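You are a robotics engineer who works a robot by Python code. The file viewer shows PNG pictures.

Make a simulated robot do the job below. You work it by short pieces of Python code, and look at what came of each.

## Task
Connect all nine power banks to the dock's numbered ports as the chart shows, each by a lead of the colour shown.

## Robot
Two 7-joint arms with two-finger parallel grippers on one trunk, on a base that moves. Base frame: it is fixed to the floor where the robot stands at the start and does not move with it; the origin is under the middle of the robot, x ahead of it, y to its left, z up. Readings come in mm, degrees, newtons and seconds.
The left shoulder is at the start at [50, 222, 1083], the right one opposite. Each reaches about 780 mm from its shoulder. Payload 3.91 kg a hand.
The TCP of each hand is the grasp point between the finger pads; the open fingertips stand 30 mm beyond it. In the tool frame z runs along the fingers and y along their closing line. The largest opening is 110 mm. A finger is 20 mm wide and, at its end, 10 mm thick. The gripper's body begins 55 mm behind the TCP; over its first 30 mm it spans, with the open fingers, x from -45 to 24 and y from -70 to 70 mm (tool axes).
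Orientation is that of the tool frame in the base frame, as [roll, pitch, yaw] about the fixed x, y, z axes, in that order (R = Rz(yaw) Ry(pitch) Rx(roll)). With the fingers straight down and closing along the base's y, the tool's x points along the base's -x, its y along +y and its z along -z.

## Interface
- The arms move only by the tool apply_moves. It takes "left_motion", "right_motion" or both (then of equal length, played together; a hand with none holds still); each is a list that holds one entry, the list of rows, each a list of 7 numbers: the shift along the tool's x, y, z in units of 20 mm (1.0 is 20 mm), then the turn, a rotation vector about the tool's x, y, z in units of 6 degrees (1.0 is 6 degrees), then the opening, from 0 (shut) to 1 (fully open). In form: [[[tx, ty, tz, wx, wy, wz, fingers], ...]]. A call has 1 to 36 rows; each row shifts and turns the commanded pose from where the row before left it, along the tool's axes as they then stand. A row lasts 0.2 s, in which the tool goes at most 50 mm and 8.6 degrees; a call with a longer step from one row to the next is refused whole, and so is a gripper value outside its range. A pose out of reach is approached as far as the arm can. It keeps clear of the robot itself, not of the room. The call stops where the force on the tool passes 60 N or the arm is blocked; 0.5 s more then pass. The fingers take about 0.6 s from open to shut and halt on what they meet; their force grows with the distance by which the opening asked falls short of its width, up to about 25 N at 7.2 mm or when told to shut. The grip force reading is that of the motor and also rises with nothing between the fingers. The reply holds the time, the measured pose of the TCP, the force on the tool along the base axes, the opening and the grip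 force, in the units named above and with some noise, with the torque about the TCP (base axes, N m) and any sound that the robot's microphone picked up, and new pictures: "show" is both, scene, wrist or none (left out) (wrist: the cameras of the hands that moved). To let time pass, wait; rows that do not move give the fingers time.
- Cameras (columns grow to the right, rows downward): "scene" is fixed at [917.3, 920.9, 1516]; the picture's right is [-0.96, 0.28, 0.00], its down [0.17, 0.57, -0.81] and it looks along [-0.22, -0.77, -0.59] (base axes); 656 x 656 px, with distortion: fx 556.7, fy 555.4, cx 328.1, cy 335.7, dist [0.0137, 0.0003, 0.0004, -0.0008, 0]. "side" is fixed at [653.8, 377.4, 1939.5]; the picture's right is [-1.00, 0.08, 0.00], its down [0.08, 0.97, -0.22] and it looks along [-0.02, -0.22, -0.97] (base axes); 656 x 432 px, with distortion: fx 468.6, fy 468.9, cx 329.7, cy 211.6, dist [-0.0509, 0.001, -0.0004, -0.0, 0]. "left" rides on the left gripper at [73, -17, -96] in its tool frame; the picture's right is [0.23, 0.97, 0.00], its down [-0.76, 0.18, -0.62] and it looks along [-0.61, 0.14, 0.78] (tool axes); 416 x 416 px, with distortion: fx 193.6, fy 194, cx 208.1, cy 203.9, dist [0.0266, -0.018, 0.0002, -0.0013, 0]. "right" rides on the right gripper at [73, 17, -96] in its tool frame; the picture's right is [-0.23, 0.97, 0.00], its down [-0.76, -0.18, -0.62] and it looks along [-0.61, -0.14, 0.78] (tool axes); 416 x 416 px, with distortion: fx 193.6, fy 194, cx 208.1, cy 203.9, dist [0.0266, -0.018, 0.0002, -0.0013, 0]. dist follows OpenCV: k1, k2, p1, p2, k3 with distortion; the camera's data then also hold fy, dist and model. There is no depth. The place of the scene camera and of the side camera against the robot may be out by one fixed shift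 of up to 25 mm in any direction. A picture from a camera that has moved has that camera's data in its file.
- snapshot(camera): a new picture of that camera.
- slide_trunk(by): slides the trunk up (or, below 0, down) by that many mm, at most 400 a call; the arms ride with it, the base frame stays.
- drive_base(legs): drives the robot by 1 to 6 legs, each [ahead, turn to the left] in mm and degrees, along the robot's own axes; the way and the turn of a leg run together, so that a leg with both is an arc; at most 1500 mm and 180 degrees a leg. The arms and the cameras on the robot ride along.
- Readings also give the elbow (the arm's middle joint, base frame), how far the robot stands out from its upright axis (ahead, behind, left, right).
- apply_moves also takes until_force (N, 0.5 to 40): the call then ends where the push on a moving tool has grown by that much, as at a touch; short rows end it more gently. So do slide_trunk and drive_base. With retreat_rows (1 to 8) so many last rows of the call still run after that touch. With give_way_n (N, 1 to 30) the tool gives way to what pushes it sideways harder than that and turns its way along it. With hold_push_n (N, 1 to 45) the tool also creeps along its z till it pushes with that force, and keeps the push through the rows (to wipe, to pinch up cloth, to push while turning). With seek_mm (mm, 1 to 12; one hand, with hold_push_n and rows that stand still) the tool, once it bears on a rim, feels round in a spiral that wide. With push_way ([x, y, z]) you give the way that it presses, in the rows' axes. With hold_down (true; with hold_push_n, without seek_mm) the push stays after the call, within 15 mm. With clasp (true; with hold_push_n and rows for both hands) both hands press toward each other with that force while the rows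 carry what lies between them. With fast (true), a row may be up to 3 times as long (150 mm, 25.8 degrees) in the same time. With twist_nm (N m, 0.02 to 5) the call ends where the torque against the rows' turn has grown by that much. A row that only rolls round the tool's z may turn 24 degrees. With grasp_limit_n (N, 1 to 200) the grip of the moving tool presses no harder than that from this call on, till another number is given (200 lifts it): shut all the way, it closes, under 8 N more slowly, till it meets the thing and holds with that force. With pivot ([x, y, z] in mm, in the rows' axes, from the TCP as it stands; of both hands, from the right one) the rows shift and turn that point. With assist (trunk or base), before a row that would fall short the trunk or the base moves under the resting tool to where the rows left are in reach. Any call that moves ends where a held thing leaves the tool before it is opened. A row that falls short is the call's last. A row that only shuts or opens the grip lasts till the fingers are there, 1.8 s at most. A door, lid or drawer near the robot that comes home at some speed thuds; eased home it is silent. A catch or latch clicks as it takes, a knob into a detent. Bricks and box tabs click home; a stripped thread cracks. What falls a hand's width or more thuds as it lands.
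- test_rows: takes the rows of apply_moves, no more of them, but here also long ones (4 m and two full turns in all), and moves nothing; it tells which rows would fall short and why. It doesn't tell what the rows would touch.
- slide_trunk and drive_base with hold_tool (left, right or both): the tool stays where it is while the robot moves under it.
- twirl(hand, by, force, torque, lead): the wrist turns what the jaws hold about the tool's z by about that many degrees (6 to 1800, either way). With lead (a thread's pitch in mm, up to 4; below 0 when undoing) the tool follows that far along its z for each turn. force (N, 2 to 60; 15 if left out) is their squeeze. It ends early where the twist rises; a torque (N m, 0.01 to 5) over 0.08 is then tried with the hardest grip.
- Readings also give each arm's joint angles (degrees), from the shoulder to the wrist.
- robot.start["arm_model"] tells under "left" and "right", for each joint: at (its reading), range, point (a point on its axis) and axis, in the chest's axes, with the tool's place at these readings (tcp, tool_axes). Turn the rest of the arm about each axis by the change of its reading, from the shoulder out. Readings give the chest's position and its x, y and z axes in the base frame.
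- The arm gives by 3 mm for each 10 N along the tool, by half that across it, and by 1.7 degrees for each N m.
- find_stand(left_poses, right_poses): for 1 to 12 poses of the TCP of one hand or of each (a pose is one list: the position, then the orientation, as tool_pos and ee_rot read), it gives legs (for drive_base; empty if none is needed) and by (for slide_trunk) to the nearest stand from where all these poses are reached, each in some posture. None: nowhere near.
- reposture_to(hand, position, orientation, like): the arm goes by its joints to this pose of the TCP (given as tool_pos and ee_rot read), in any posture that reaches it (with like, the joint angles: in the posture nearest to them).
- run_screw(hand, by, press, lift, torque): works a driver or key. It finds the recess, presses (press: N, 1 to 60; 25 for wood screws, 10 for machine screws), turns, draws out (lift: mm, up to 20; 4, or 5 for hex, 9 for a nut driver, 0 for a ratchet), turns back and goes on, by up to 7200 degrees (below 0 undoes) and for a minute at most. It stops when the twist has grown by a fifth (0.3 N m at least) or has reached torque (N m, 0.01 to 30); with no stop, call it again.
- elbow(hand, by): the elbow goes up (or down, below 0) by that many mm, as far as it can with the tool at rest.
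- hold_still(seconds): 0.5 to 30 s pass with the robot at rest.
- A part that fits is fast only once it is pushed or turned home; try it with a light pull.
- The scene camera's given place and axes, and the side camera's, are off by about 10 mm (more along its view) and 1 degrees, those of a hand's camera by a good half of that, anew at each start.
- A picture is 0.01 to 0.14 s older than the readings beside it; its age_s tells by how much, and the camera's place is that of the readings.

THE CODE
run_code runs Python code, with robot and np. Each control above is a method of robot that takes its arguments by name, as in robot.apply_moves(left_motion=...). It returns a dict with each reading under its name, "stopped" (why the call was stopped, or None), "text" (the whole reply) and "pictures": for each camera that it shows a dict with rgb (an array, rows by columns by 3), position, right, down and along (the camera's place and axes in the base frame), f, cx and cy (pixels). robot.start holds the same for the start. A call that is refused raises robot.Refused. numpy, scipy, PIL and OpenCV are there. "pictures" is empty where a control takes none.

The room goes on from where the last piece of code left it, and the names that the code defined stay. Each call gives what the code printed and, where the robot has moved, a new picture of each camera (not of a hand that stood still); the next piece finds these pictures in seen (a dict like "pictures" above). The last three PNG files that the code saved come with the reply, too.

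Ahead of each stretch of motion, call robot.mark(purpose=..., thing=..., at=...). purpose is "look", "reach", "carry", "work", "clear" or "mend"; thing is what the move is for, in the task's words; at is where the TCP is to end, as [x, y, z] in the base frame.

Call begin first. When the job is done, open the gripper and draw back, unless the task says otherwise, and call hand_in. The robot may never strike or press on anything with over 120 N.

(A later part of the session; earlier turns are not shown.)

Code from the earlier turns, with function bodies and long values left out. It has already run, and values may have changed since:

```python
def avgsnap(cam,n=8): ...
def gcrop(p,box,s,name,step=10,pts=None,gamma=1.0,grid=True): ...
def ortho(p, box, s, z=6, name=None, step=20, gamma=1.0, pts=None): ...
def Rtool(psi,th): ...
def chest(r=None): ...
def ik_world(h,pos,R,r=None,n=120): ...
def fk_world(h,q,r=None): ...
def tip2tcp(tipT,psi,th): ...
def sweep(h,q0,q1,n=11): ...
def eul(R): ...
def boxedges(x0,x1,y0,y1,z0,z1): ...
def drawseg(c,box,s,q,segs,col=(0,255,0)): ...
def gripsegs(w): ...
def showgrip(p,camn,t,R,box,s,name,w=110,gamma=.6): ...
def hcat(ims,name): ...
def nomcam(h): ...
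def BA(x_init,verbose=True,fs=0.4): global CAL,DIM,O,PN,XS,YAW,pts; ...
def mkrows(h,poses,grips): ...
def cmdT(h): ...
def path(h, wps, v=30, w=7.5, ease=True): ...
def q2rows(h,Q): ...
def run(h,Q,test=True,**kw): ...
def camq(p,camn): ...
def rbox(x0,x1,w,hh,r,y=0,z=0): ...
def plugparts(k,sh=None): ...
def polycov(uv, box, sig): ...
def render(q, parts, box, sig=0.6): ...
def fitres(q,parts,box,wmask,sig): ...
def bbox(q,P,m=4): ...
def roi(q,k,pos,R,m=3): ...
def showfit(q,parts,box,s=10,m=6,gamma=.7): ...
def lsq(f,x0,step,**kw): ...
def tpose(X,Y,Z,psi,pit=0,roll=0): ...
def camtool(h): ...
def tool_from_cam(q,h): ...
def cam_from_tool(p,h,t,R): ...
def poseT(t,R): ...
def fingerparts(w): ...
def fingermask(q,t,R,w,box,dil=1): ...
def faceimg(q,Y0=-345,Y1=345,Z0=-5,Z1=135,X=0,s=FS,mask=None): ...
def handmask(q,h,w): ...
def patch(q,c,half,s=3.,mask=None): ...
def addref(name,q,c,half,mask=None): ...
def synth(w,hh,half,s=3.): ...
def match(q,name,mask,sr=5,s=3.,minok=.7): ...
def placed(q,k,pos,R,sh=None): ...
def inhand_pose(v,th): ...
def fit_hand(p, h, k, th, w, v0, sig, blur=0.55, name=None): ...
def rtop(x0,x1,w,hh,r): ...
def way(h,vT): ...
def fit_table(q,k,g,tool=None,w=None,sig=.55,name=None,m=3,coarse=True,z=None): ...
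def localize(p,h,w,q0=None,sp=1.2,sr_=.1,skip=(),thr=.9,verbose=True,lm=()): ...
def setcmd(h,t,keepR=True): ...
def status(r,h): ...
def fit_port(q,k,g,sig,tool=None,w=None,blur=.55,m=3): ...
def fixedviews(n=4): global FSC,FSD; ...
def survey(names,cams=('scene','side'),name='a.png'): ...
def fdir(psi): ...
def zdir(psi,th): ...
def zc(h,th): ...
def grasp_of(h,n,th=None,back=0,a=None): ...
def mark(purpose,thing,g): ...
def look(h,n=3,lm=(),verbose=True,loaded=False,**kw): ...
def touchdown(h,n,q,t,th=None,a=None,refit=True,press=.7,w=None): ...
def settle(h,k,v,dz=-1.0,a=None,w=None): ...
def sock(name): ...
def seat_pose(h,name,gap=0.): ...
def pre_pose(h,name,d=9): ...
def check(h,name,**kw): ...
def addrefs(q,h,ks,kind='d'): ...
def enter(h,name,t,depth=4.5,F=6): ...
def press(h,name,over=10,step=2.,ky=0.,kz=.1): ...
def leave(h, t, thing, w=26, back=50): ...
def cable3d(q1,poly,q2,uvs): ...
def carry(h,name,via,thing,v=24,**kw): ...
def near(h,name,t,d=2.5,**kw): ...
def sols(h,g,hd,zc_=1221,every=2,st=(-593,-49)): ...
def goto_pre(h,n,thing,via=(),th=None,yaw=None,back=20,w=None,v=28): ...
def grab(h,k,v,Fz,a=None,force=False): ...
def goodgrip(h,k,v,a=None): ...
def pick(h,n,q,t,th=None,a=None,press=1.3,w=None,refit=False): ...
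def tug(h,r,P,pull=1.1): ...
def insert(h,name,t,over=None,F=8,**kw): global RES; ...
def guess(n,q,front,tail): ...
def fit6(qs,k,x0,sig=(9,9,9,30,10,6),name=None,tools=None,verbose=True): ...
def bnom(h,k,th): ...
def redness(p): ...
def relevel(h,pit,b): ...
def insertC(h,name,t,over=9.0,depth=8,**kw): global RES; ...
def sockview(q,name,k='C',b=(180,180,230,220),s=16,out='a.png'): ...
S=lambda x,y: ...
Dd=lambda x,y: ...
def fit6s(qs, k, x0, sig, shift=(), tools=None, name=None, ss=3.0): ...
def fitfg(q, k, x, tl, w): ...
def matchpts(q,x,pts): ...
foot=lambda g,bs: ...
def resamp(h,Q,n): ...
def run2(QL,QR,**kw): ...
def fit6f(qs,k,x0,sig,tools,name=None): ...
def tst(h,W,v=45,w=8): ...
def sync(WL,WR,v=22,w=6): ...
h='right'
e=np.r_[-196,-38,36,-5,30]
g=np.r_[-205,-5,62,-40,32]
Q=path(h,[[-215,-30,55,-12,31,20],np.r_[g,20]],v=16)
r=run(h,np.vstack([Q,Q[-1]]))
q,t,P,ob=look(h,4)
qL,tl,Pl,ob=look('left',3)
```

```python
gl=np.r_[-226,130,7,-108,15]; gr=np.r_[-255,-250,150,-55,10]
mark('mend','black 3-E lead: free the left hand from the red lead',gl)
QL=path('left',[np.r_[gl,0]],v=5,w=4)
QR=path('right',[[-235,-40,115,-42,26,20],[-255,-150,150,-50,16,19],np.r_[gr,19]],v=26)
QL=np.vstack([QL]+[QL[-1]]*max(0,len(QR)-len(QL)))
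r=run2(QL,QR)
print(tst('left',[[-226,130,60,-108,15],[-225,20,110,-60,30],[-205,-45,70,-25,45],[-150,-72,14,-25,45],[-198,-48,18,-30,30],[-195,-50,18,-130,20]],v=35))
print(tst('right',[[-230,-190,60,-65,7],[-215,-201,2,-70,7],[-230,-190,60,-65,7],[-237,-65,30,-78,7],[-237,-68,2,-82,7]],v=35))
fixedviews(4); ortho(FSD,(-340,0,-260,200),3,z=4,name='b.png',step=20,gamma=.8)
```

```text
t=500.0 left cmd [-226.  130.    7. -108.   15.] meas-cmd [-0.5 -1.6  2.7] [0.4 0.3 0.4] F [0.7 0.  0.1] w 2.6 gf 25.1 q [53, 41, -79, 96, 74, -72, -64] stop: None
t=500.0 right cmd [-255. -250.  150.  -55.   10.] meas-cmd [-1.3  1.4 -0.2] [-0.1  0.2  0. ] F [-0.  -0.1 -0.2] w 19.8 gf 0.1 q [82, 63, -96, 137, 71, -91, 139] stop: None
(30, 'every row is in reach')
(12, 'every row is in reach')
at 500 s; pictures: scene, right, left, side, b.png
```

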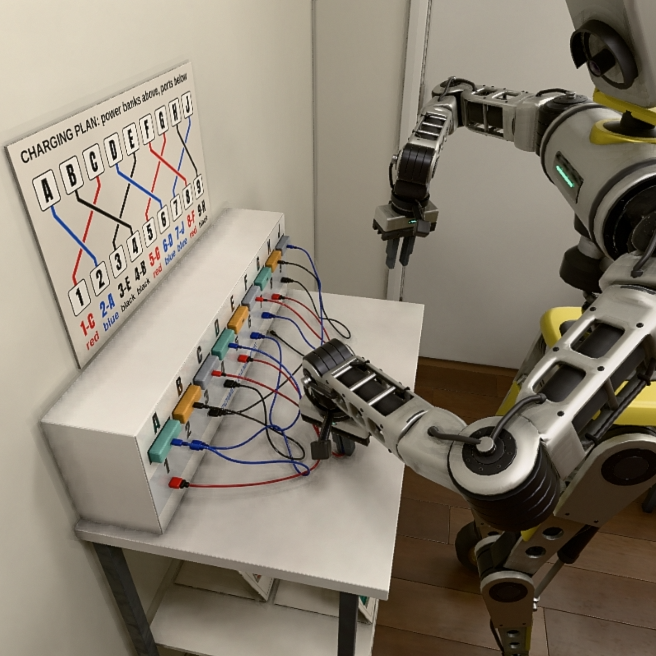

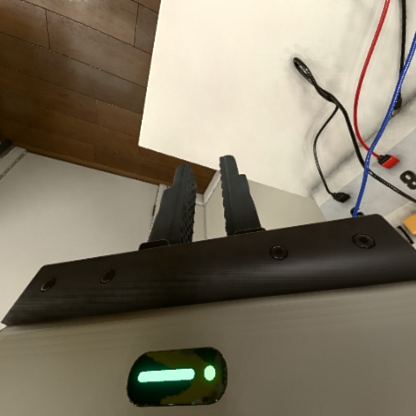

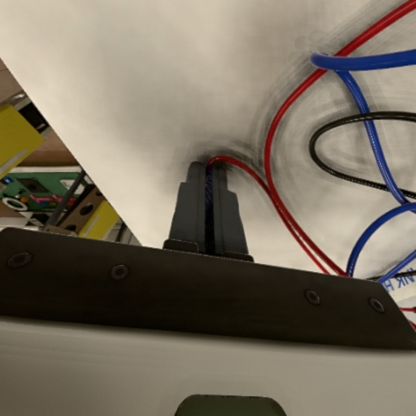

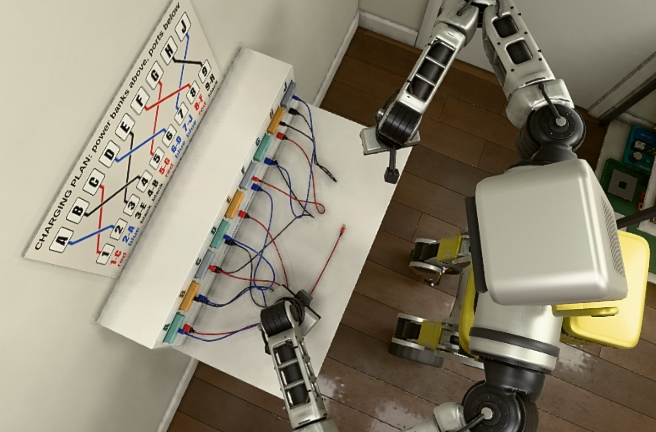

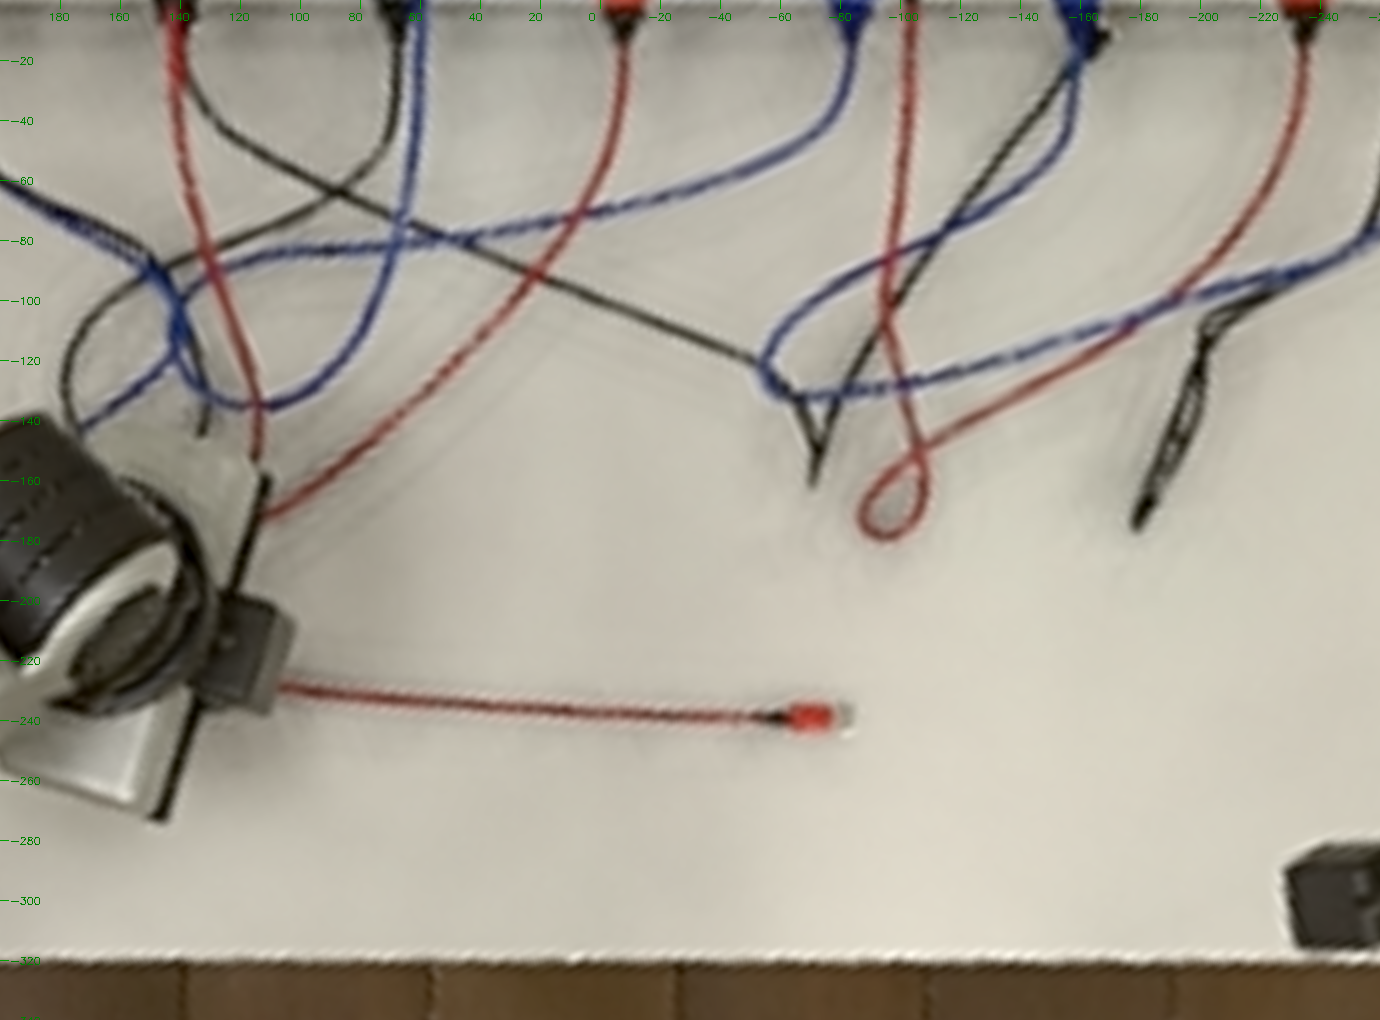

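```python
h='left'
w0=leave(h,None,'red 5-G lead',w=18,back=55)
g=np.r_[-200,-55,62,-15,45]
mark('reach','black 3-E lead, to swing its small plug out',g)
Q=path(h,[w0,[-228,60,105,-70,26,16],[-228,-30,100,-28,41,16],np.r_[g,16]],v=24); r=run(h,np.vstack([Q,Q[-1]]))
q,t,P,ob=look(h,4); gcrop(q,(110,90,310,260),5,'a.png',gamma=.65)
fixedviews(5); ortho(FSD,(-340,0,-260,200),3,z=4,name='b.png',step=20,gamma=.8)
qR,tr_,Pr,ob=look('right',3,verbose=False)
```

```text
t=500.5 left cmd [-226.  130.    7. -108.   15.] meas-cmd [-0.4 -1.7  2.7] [0.4 0.3 0.4] F [ 0.1 -0.4 -0. ] w 17.8 gf 0.1 q [53, 41, -79, 96, 74, -72, -64] stop: None
t=504.5 left cmd [-200.  -55.   62.  -15.   45.] meas-cmd [ 1.3 -1.  -1.1] [0.  0.4 0.7] F [-1.1 -0.3  0. ] w 15.9 gf 0.0 q [30, 16, -76, 111, -5, -78, 59] stop: None
 loc d3(0.99 -0.0 -0.0) d4(0.98 0.0 -0.0) d6(0.94 0.0 0.0) | shift [-0.13  0.73 -0.89] [ 0.03  0.03 -0.02]
  tool [-198.87  -55.69   60.35  -14.29   44.52   -0.04] cmd [-200.  -55.   62.  -15.   45.]
at 504 s; pictures: scene, left, side, a.png, b.png
```

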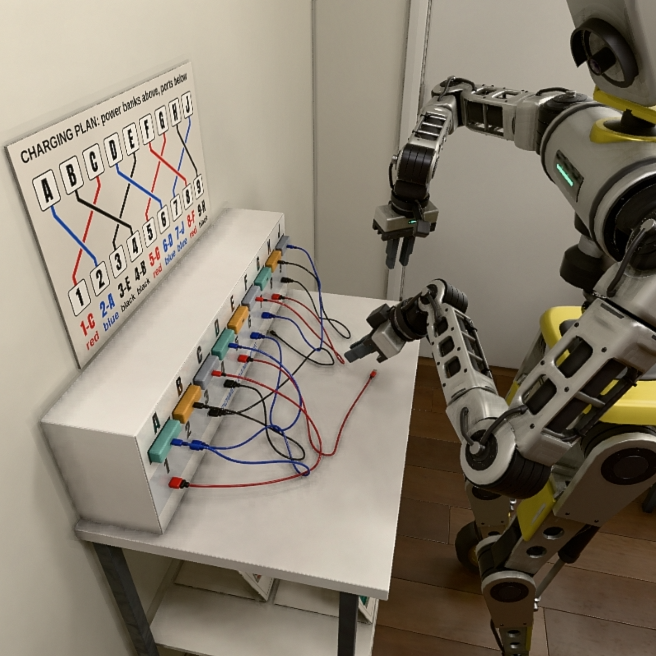

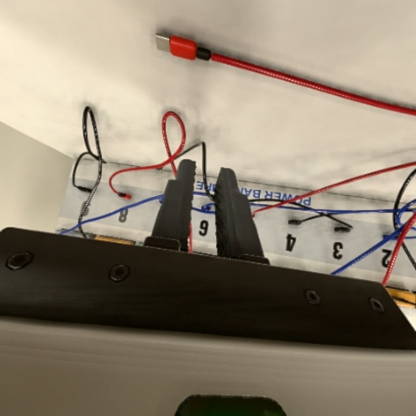

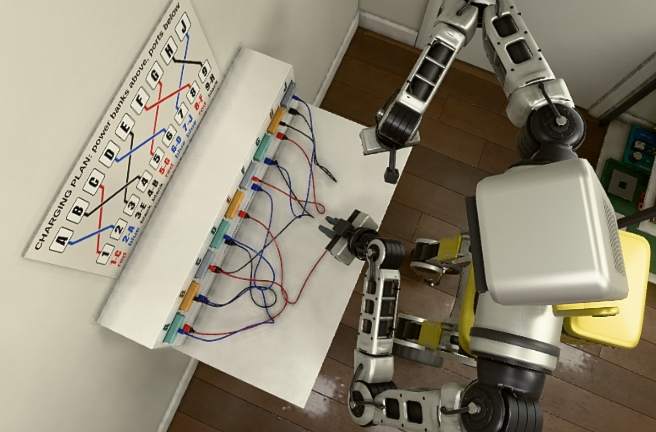

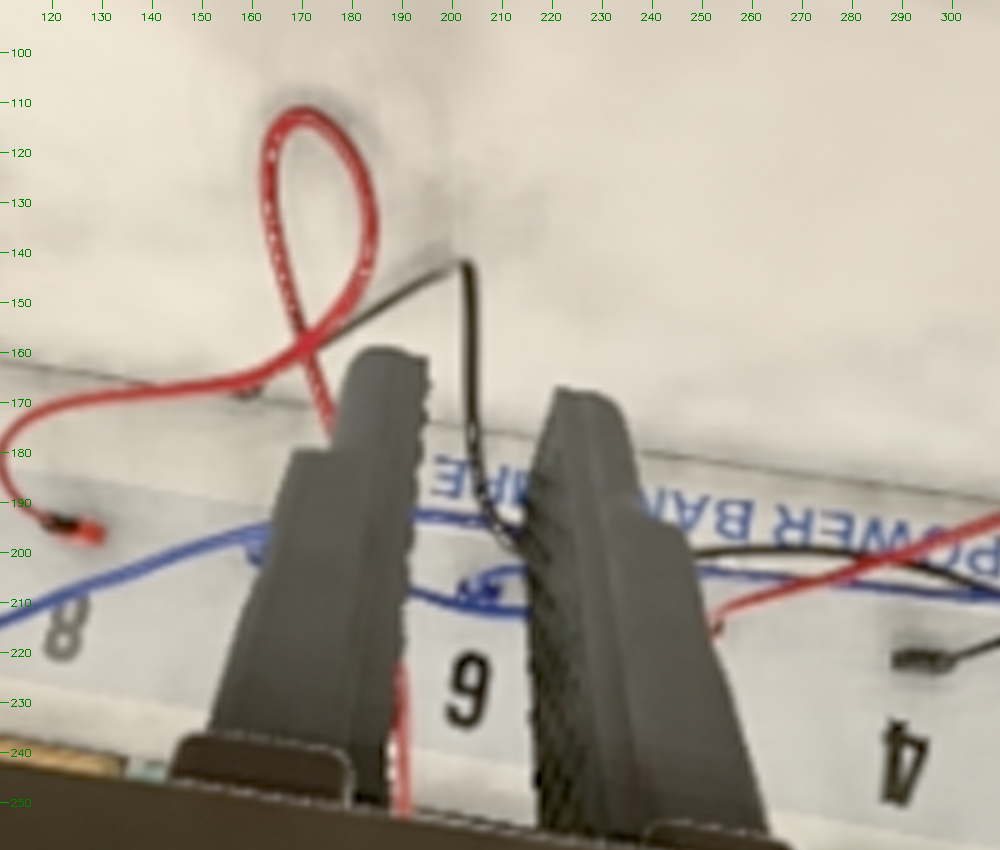

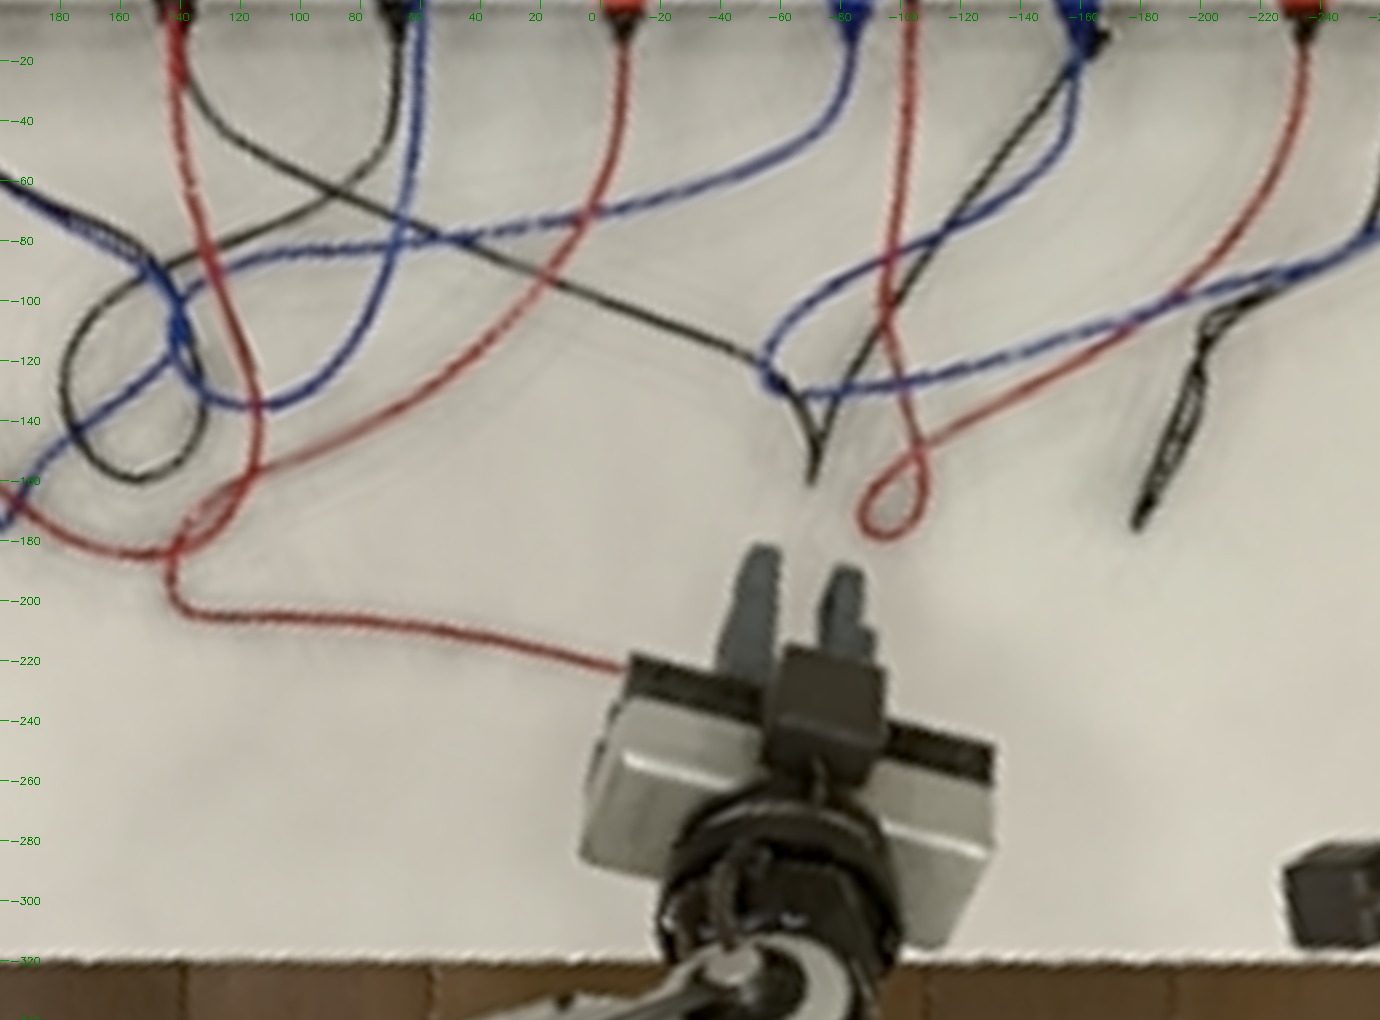

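```python
gcrop(FSC,(290,330,355,385),14,'a.png',gamma=.75,step=5)
lk=[(176,157),(190,148),(200,143),(203,142.5),(204,150),(204.3,165),(205,178),(207,190),(213,198)]
print(cable3d(q,lk,FSC,[(310,360),(320,364),(328,365),(332.5,364),(333,359),(330,353),(324,349)]).round(1))
```

```text
[[-116.9  -71.2   18.3    0. ]
 [-136.7  -70.9   12.     0. ]
 [-152.8  -69.3   14.1    0.9]
 [-161.9  -67.8   18.8    0.1]
 [-163.4  -64.1   34.2    0. ]
 [-152.7  -88.5   28.2    0. ]
 [-147.5  -56.8   60.9    0. ]]
at 504 s; pictures: a.png
```

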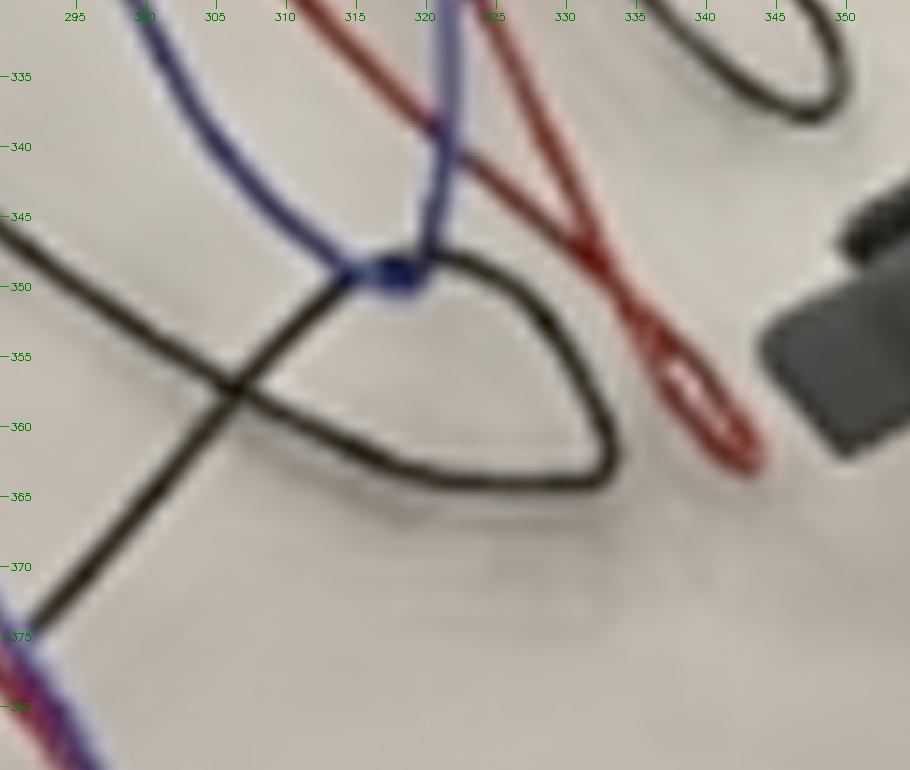

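```python
h='left'; setcmd(h,t)
g=np.r_[-151.5,-70,11.5,-20,45]
mark('reach','black 3-E lead, to swing its small plug out',g)
Q=path(h,[[-176,-60,39,-19,45,13],np.r_[g,13]],v=14); r=run(h,np.vstack([Q,Q[-1]]))
q,t,P,ob=look(h,3); gcrop(q,(150,110,270,250),7,'a.png',gamma=.6)
fixedviews(4); gcrop(FSC,(290,330,365,390),12,'b.png',gamma=.7,step=5)
```

```text
t=506.1 left cmd [-151.5  -70.    11.5  -20.    45. ] meas-cmd [ 0.   1.  -0.6] [0.3 0.5 0.7] F [-0.4  0.5 -0.6] w 12.7 gf 0.0 q [33, 13, -77, 95, -1, -62, 57] stop: None
 loc t0(0.97 0.0 -0.1) t1(0.96 -0.0 0.0) t2(0.95 -0.1 0.1) t3(0.96 0.0 0.0) | shift [-0.5   0.81 -1.62] [ 0.03  0.04 -0.04]
  tool [-152.2   -68.04   10.11  -19.25   44.45    0.09] cmd [-151.5  -70.    11.5  -20.    45. ]
at 506 s; pictures: scene, left, side, a.png, b.png
```

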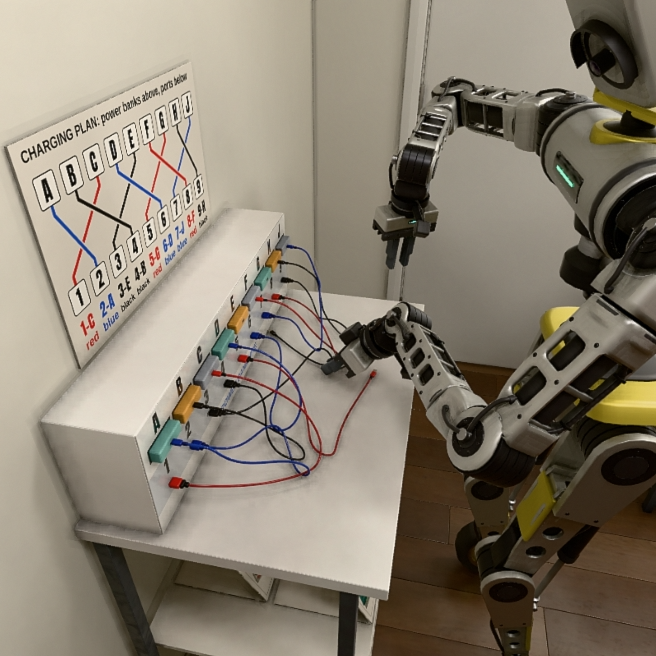

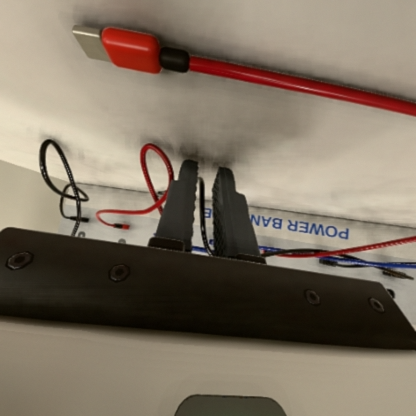

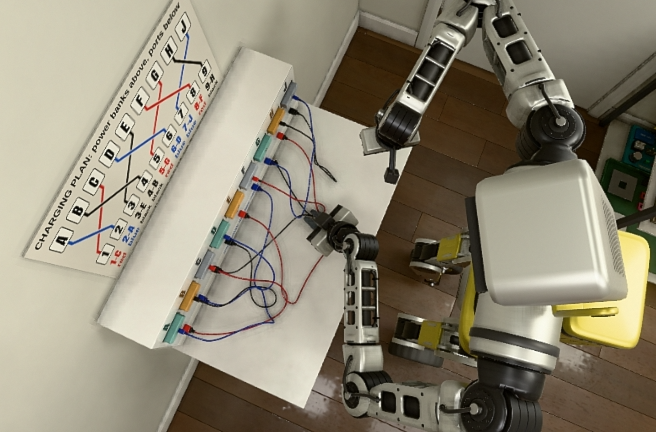

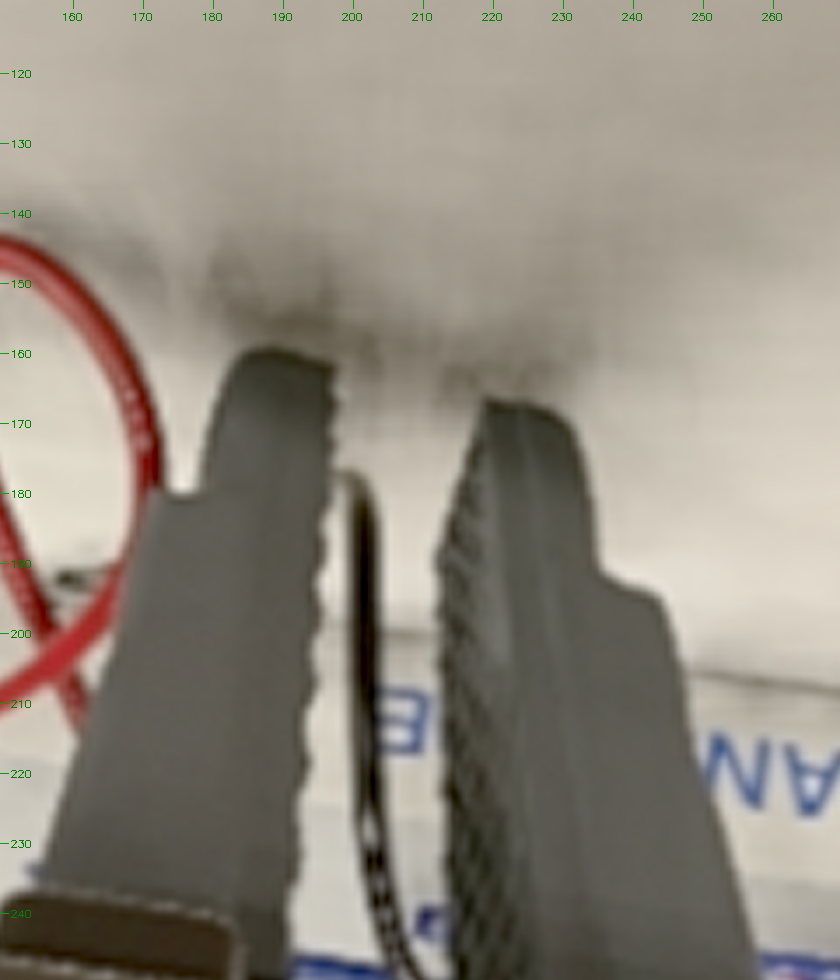

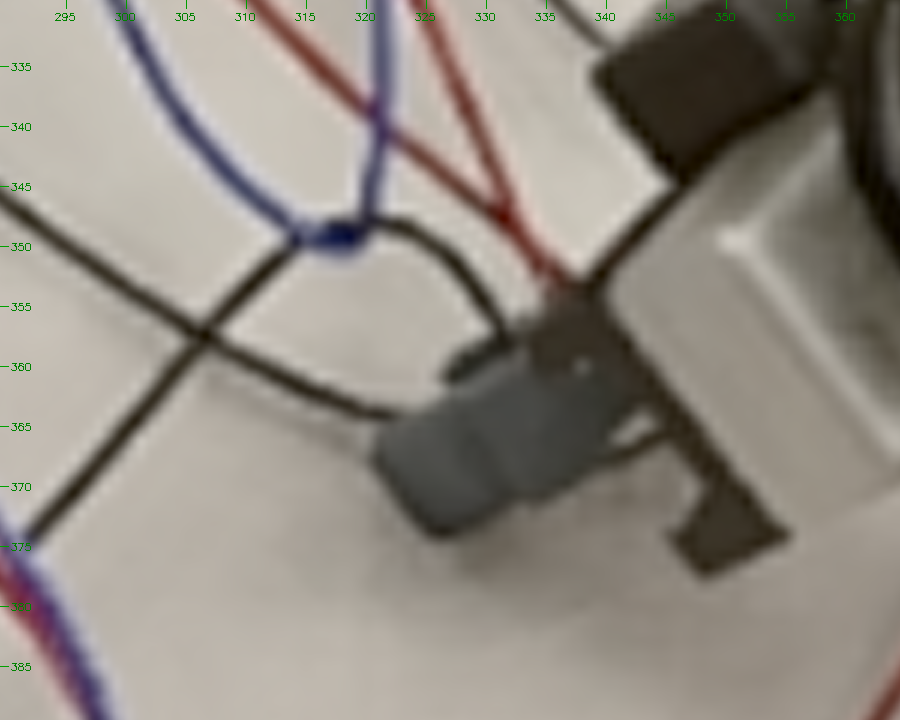

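```python
h='left'
g=np.r_[-151,-72,12,-20,45]
r=run(h,[np.r_[g,0]],show='none'); print(r['left_grip_width'])
if r['left_grip_width']>1.2:
    e=np.r_[-183,-50,17,-125,20]; mark('work','black 3-E lead, swinging its small plug out',e)
    Q=path(h,[[-172,-58,17,-24,36,0],[-186,-49,18,-45,26,0],[-186,-48,17,-85,21,0],np.r_[e,0]],v=10,w=5.5)
    r=run(h,Q,until_force=2.5)
    fixedviews(4); ortho(FSD,(-340,0,-300,160),3,z=4,name='b.png',step=20,gamma=.8); gcrop(FSC,(270,280,420,420),7,'a.png',gamma=.75)
```

```text
t=506.9 left cmd [-151.  -72.   12.  -20.   45.] meas-cmd [-1.5  1.4  0.5] [0.3 0.5 0.8] F [-0.   0.4  0. ] w 2.8 gf 24.9 q [33, 13, -77, 95, -1, -63, 56] stop: None
2.8
t=512.2 left cmd [-183.  -50.   17. -125.   20.] meas-cmd [0.5 2.2 0.1] [0.3 0.4 0.6] F [1.4 1.  0.5] w 2.8 gf 24.8 q [59, 7, -83, 68, 80, -76, -76] stop: None
at 512 s; pictures: scene, left, side, b.png, a.png
```

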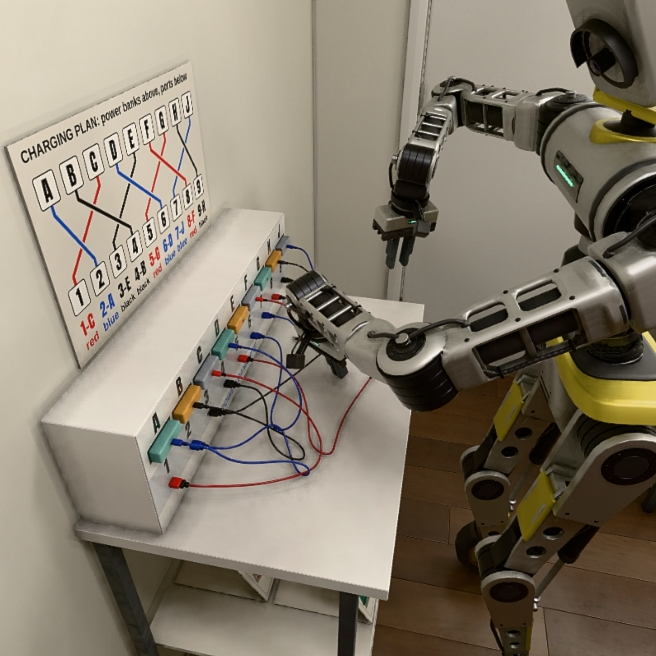

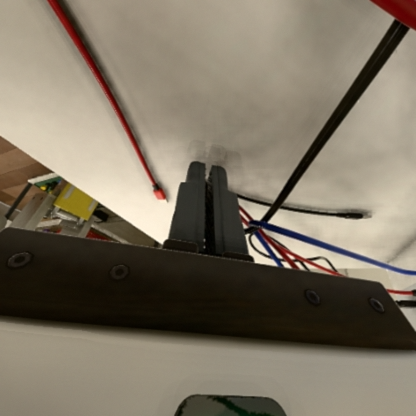

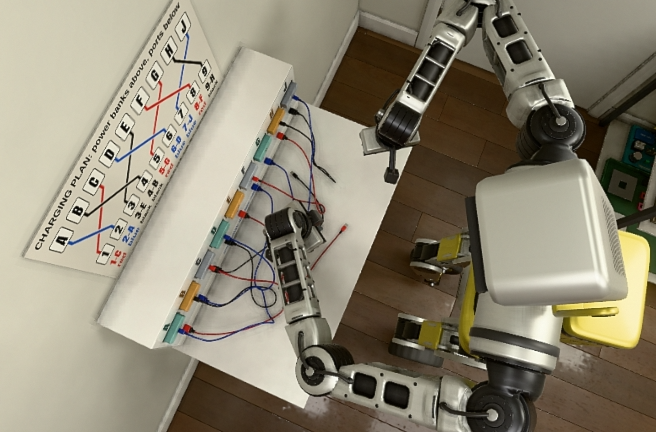

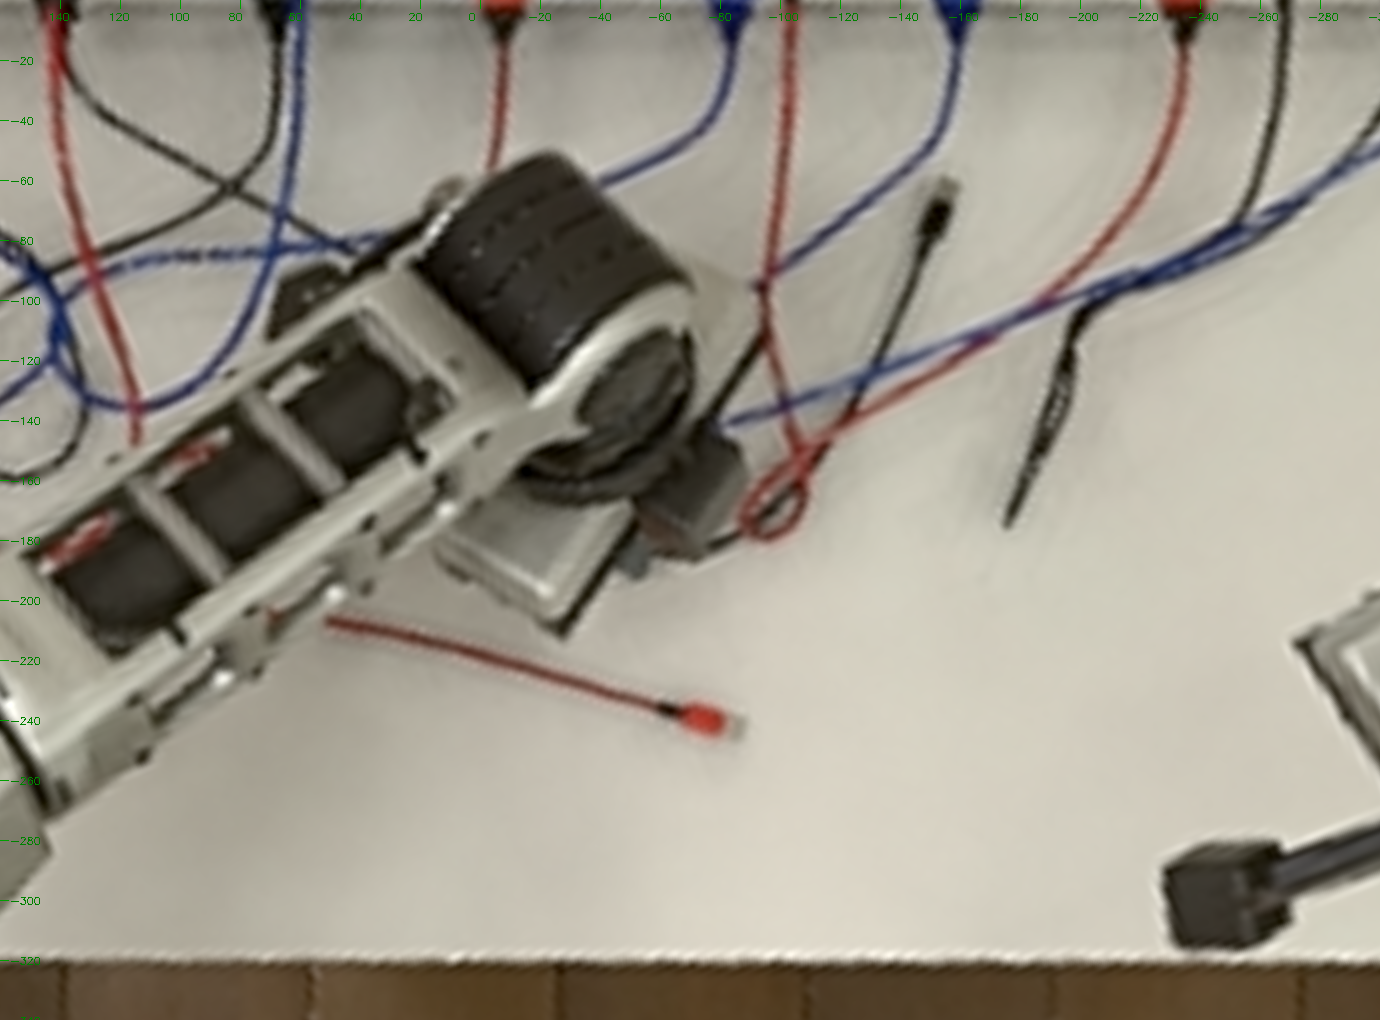

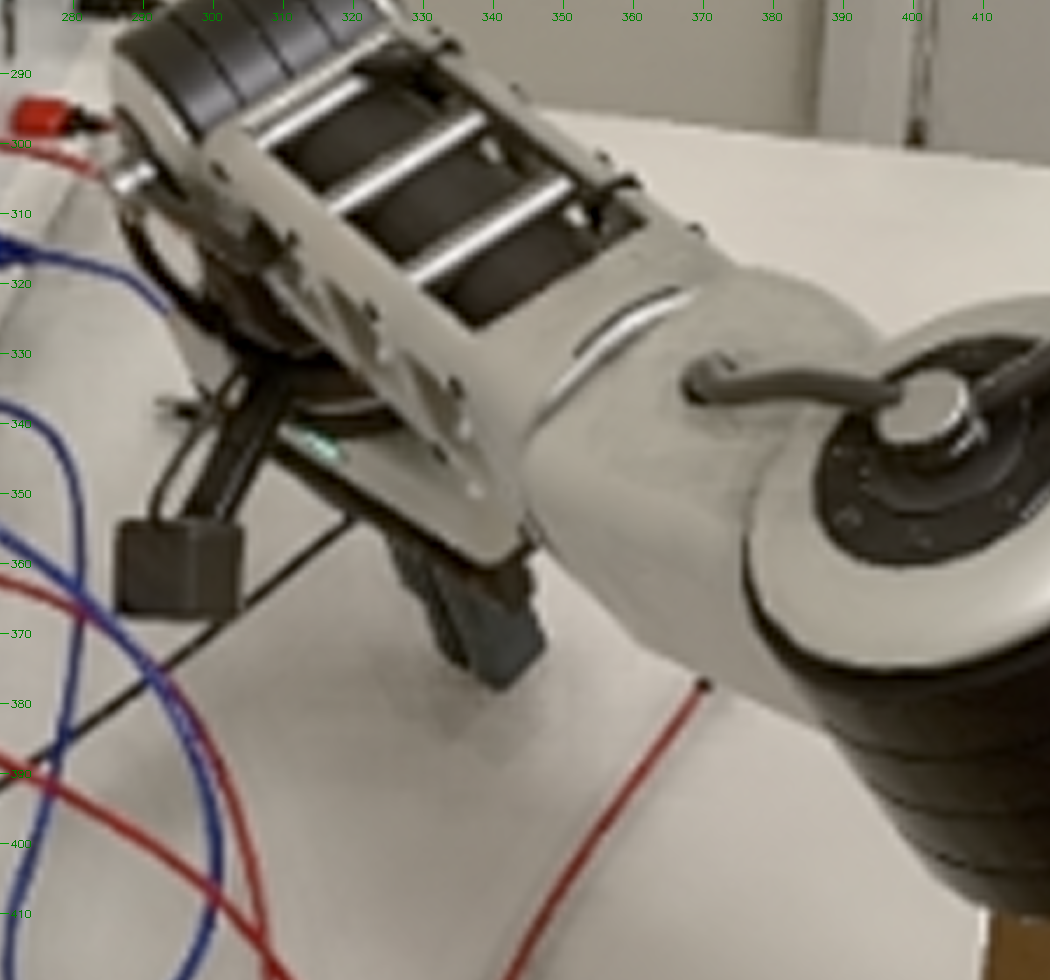

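```python
WLh=[[-186,-44,20,-80,20],[-188,-38,26,-42,18],[-188,-34,70,-40,5],[-178,-32,128,-40,-10]]
print(tst('left',WLh,v=20))
for W in ([[-260,-150,120,-20,35],[-235,-75,80,0,55],[-170,-50,35,0,55]],[[-260,-150,120,-10,35],[-235,-90,80,20,55],[-170,-50,35,20,55]]):
    print(tst('right',W,v=30))
p=avgsnap('left',3); gcrop(p,(200,170,400,300),6,'a.png',gamma=.65)
```

```text
(16, 'every row is in reach')
(13, 'every row is in reach')
(15, 'every row is in reach')
at 512 s; pictures: scene, side, a.png
```

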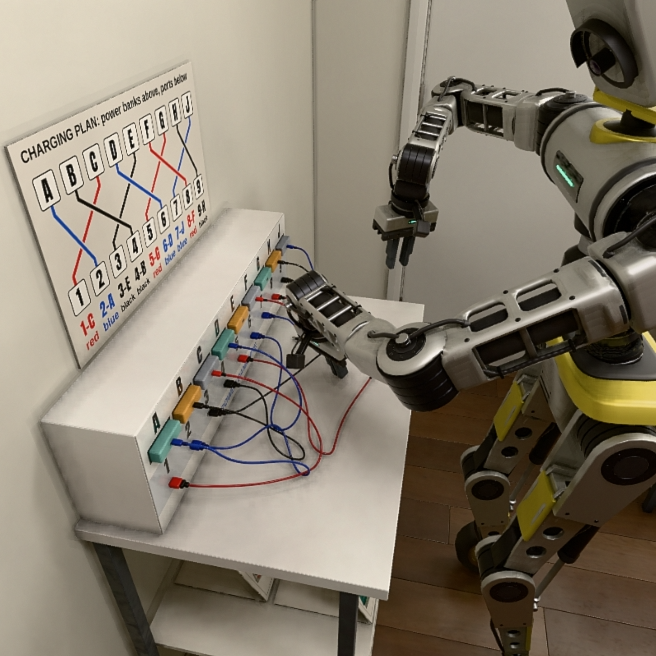

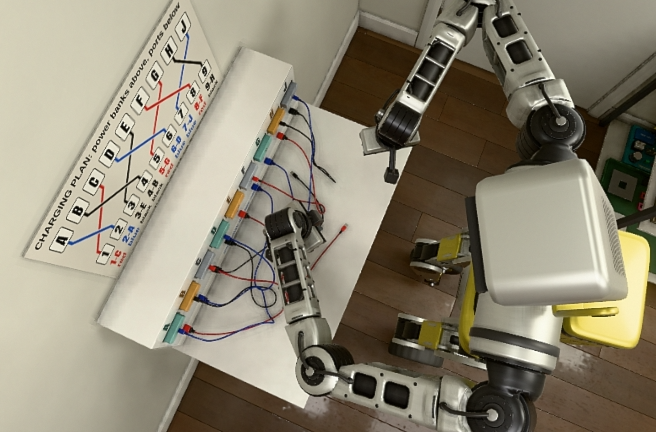

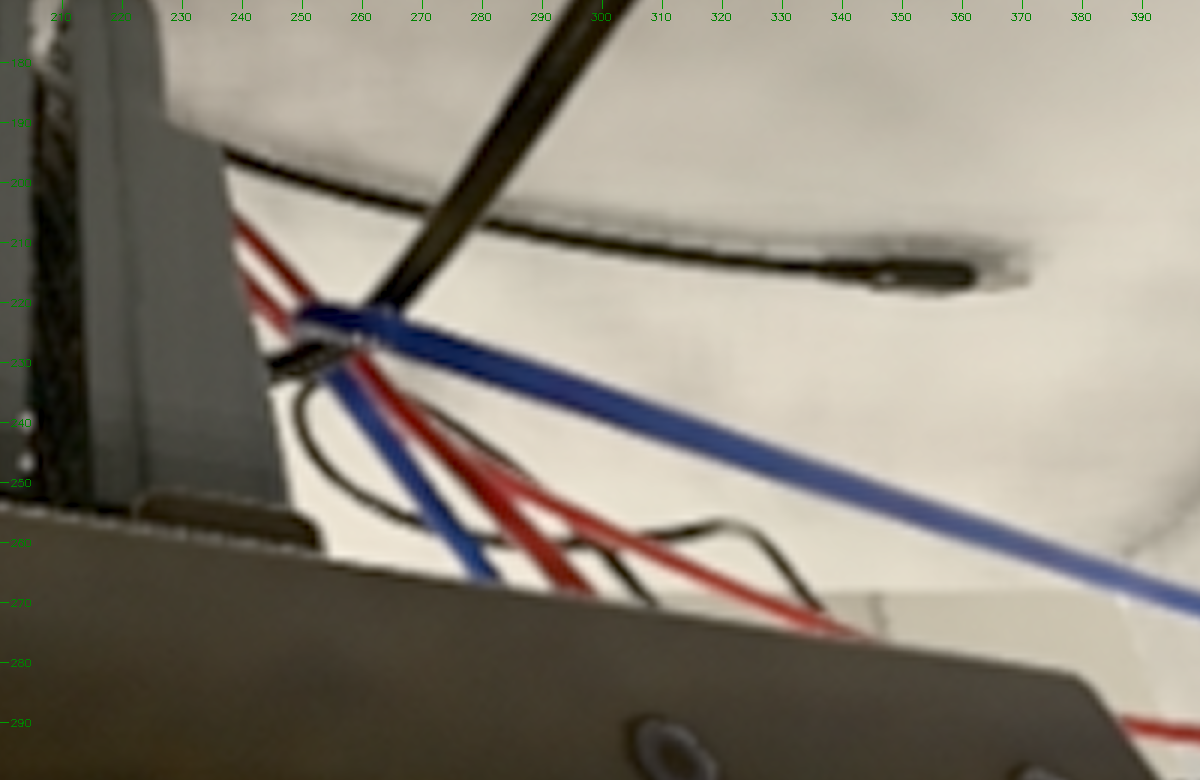

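```python
h='left'; mark('work','black 3-E lead, raising its free leg',np.array(WLh[-1],float))
Q=path(h,[np.r_[a,0] for a in WLh],v=9,w=6)
r=run(h,Q,until_force=2.5)
fixedviews(4); ortho(FSD,(-340,0,-300,160),3,z=4,name='b.png',step=20,gamma=.8); gcrop(FSC,(260,270,410,410),7,'a.png',gamma=.75)
```

```text
t=519.3 left cmd [-185.39  -32.59  101.64  -39.26   -4.9 ] meas-cmd [0. 0. 0.] [0. 0. 0.] F [ 2.1 -0.5 -1.2] w 2.8 gf 24.7 q [62, 3, -75, 81, 62, -102, 25] stop: stopped in row 25 (left hand): the force on the tool changed by as much as was asked; the commanded pose now lies on the row's line, as far along as the tool got
  > stopped in row 25 (left hand): the force on the tool changed by as much as was asked; the commanded pose now lies on the row's line, as far along as the tool got
at 519 s; pictures: scene, left, side, b.png, a.png
```

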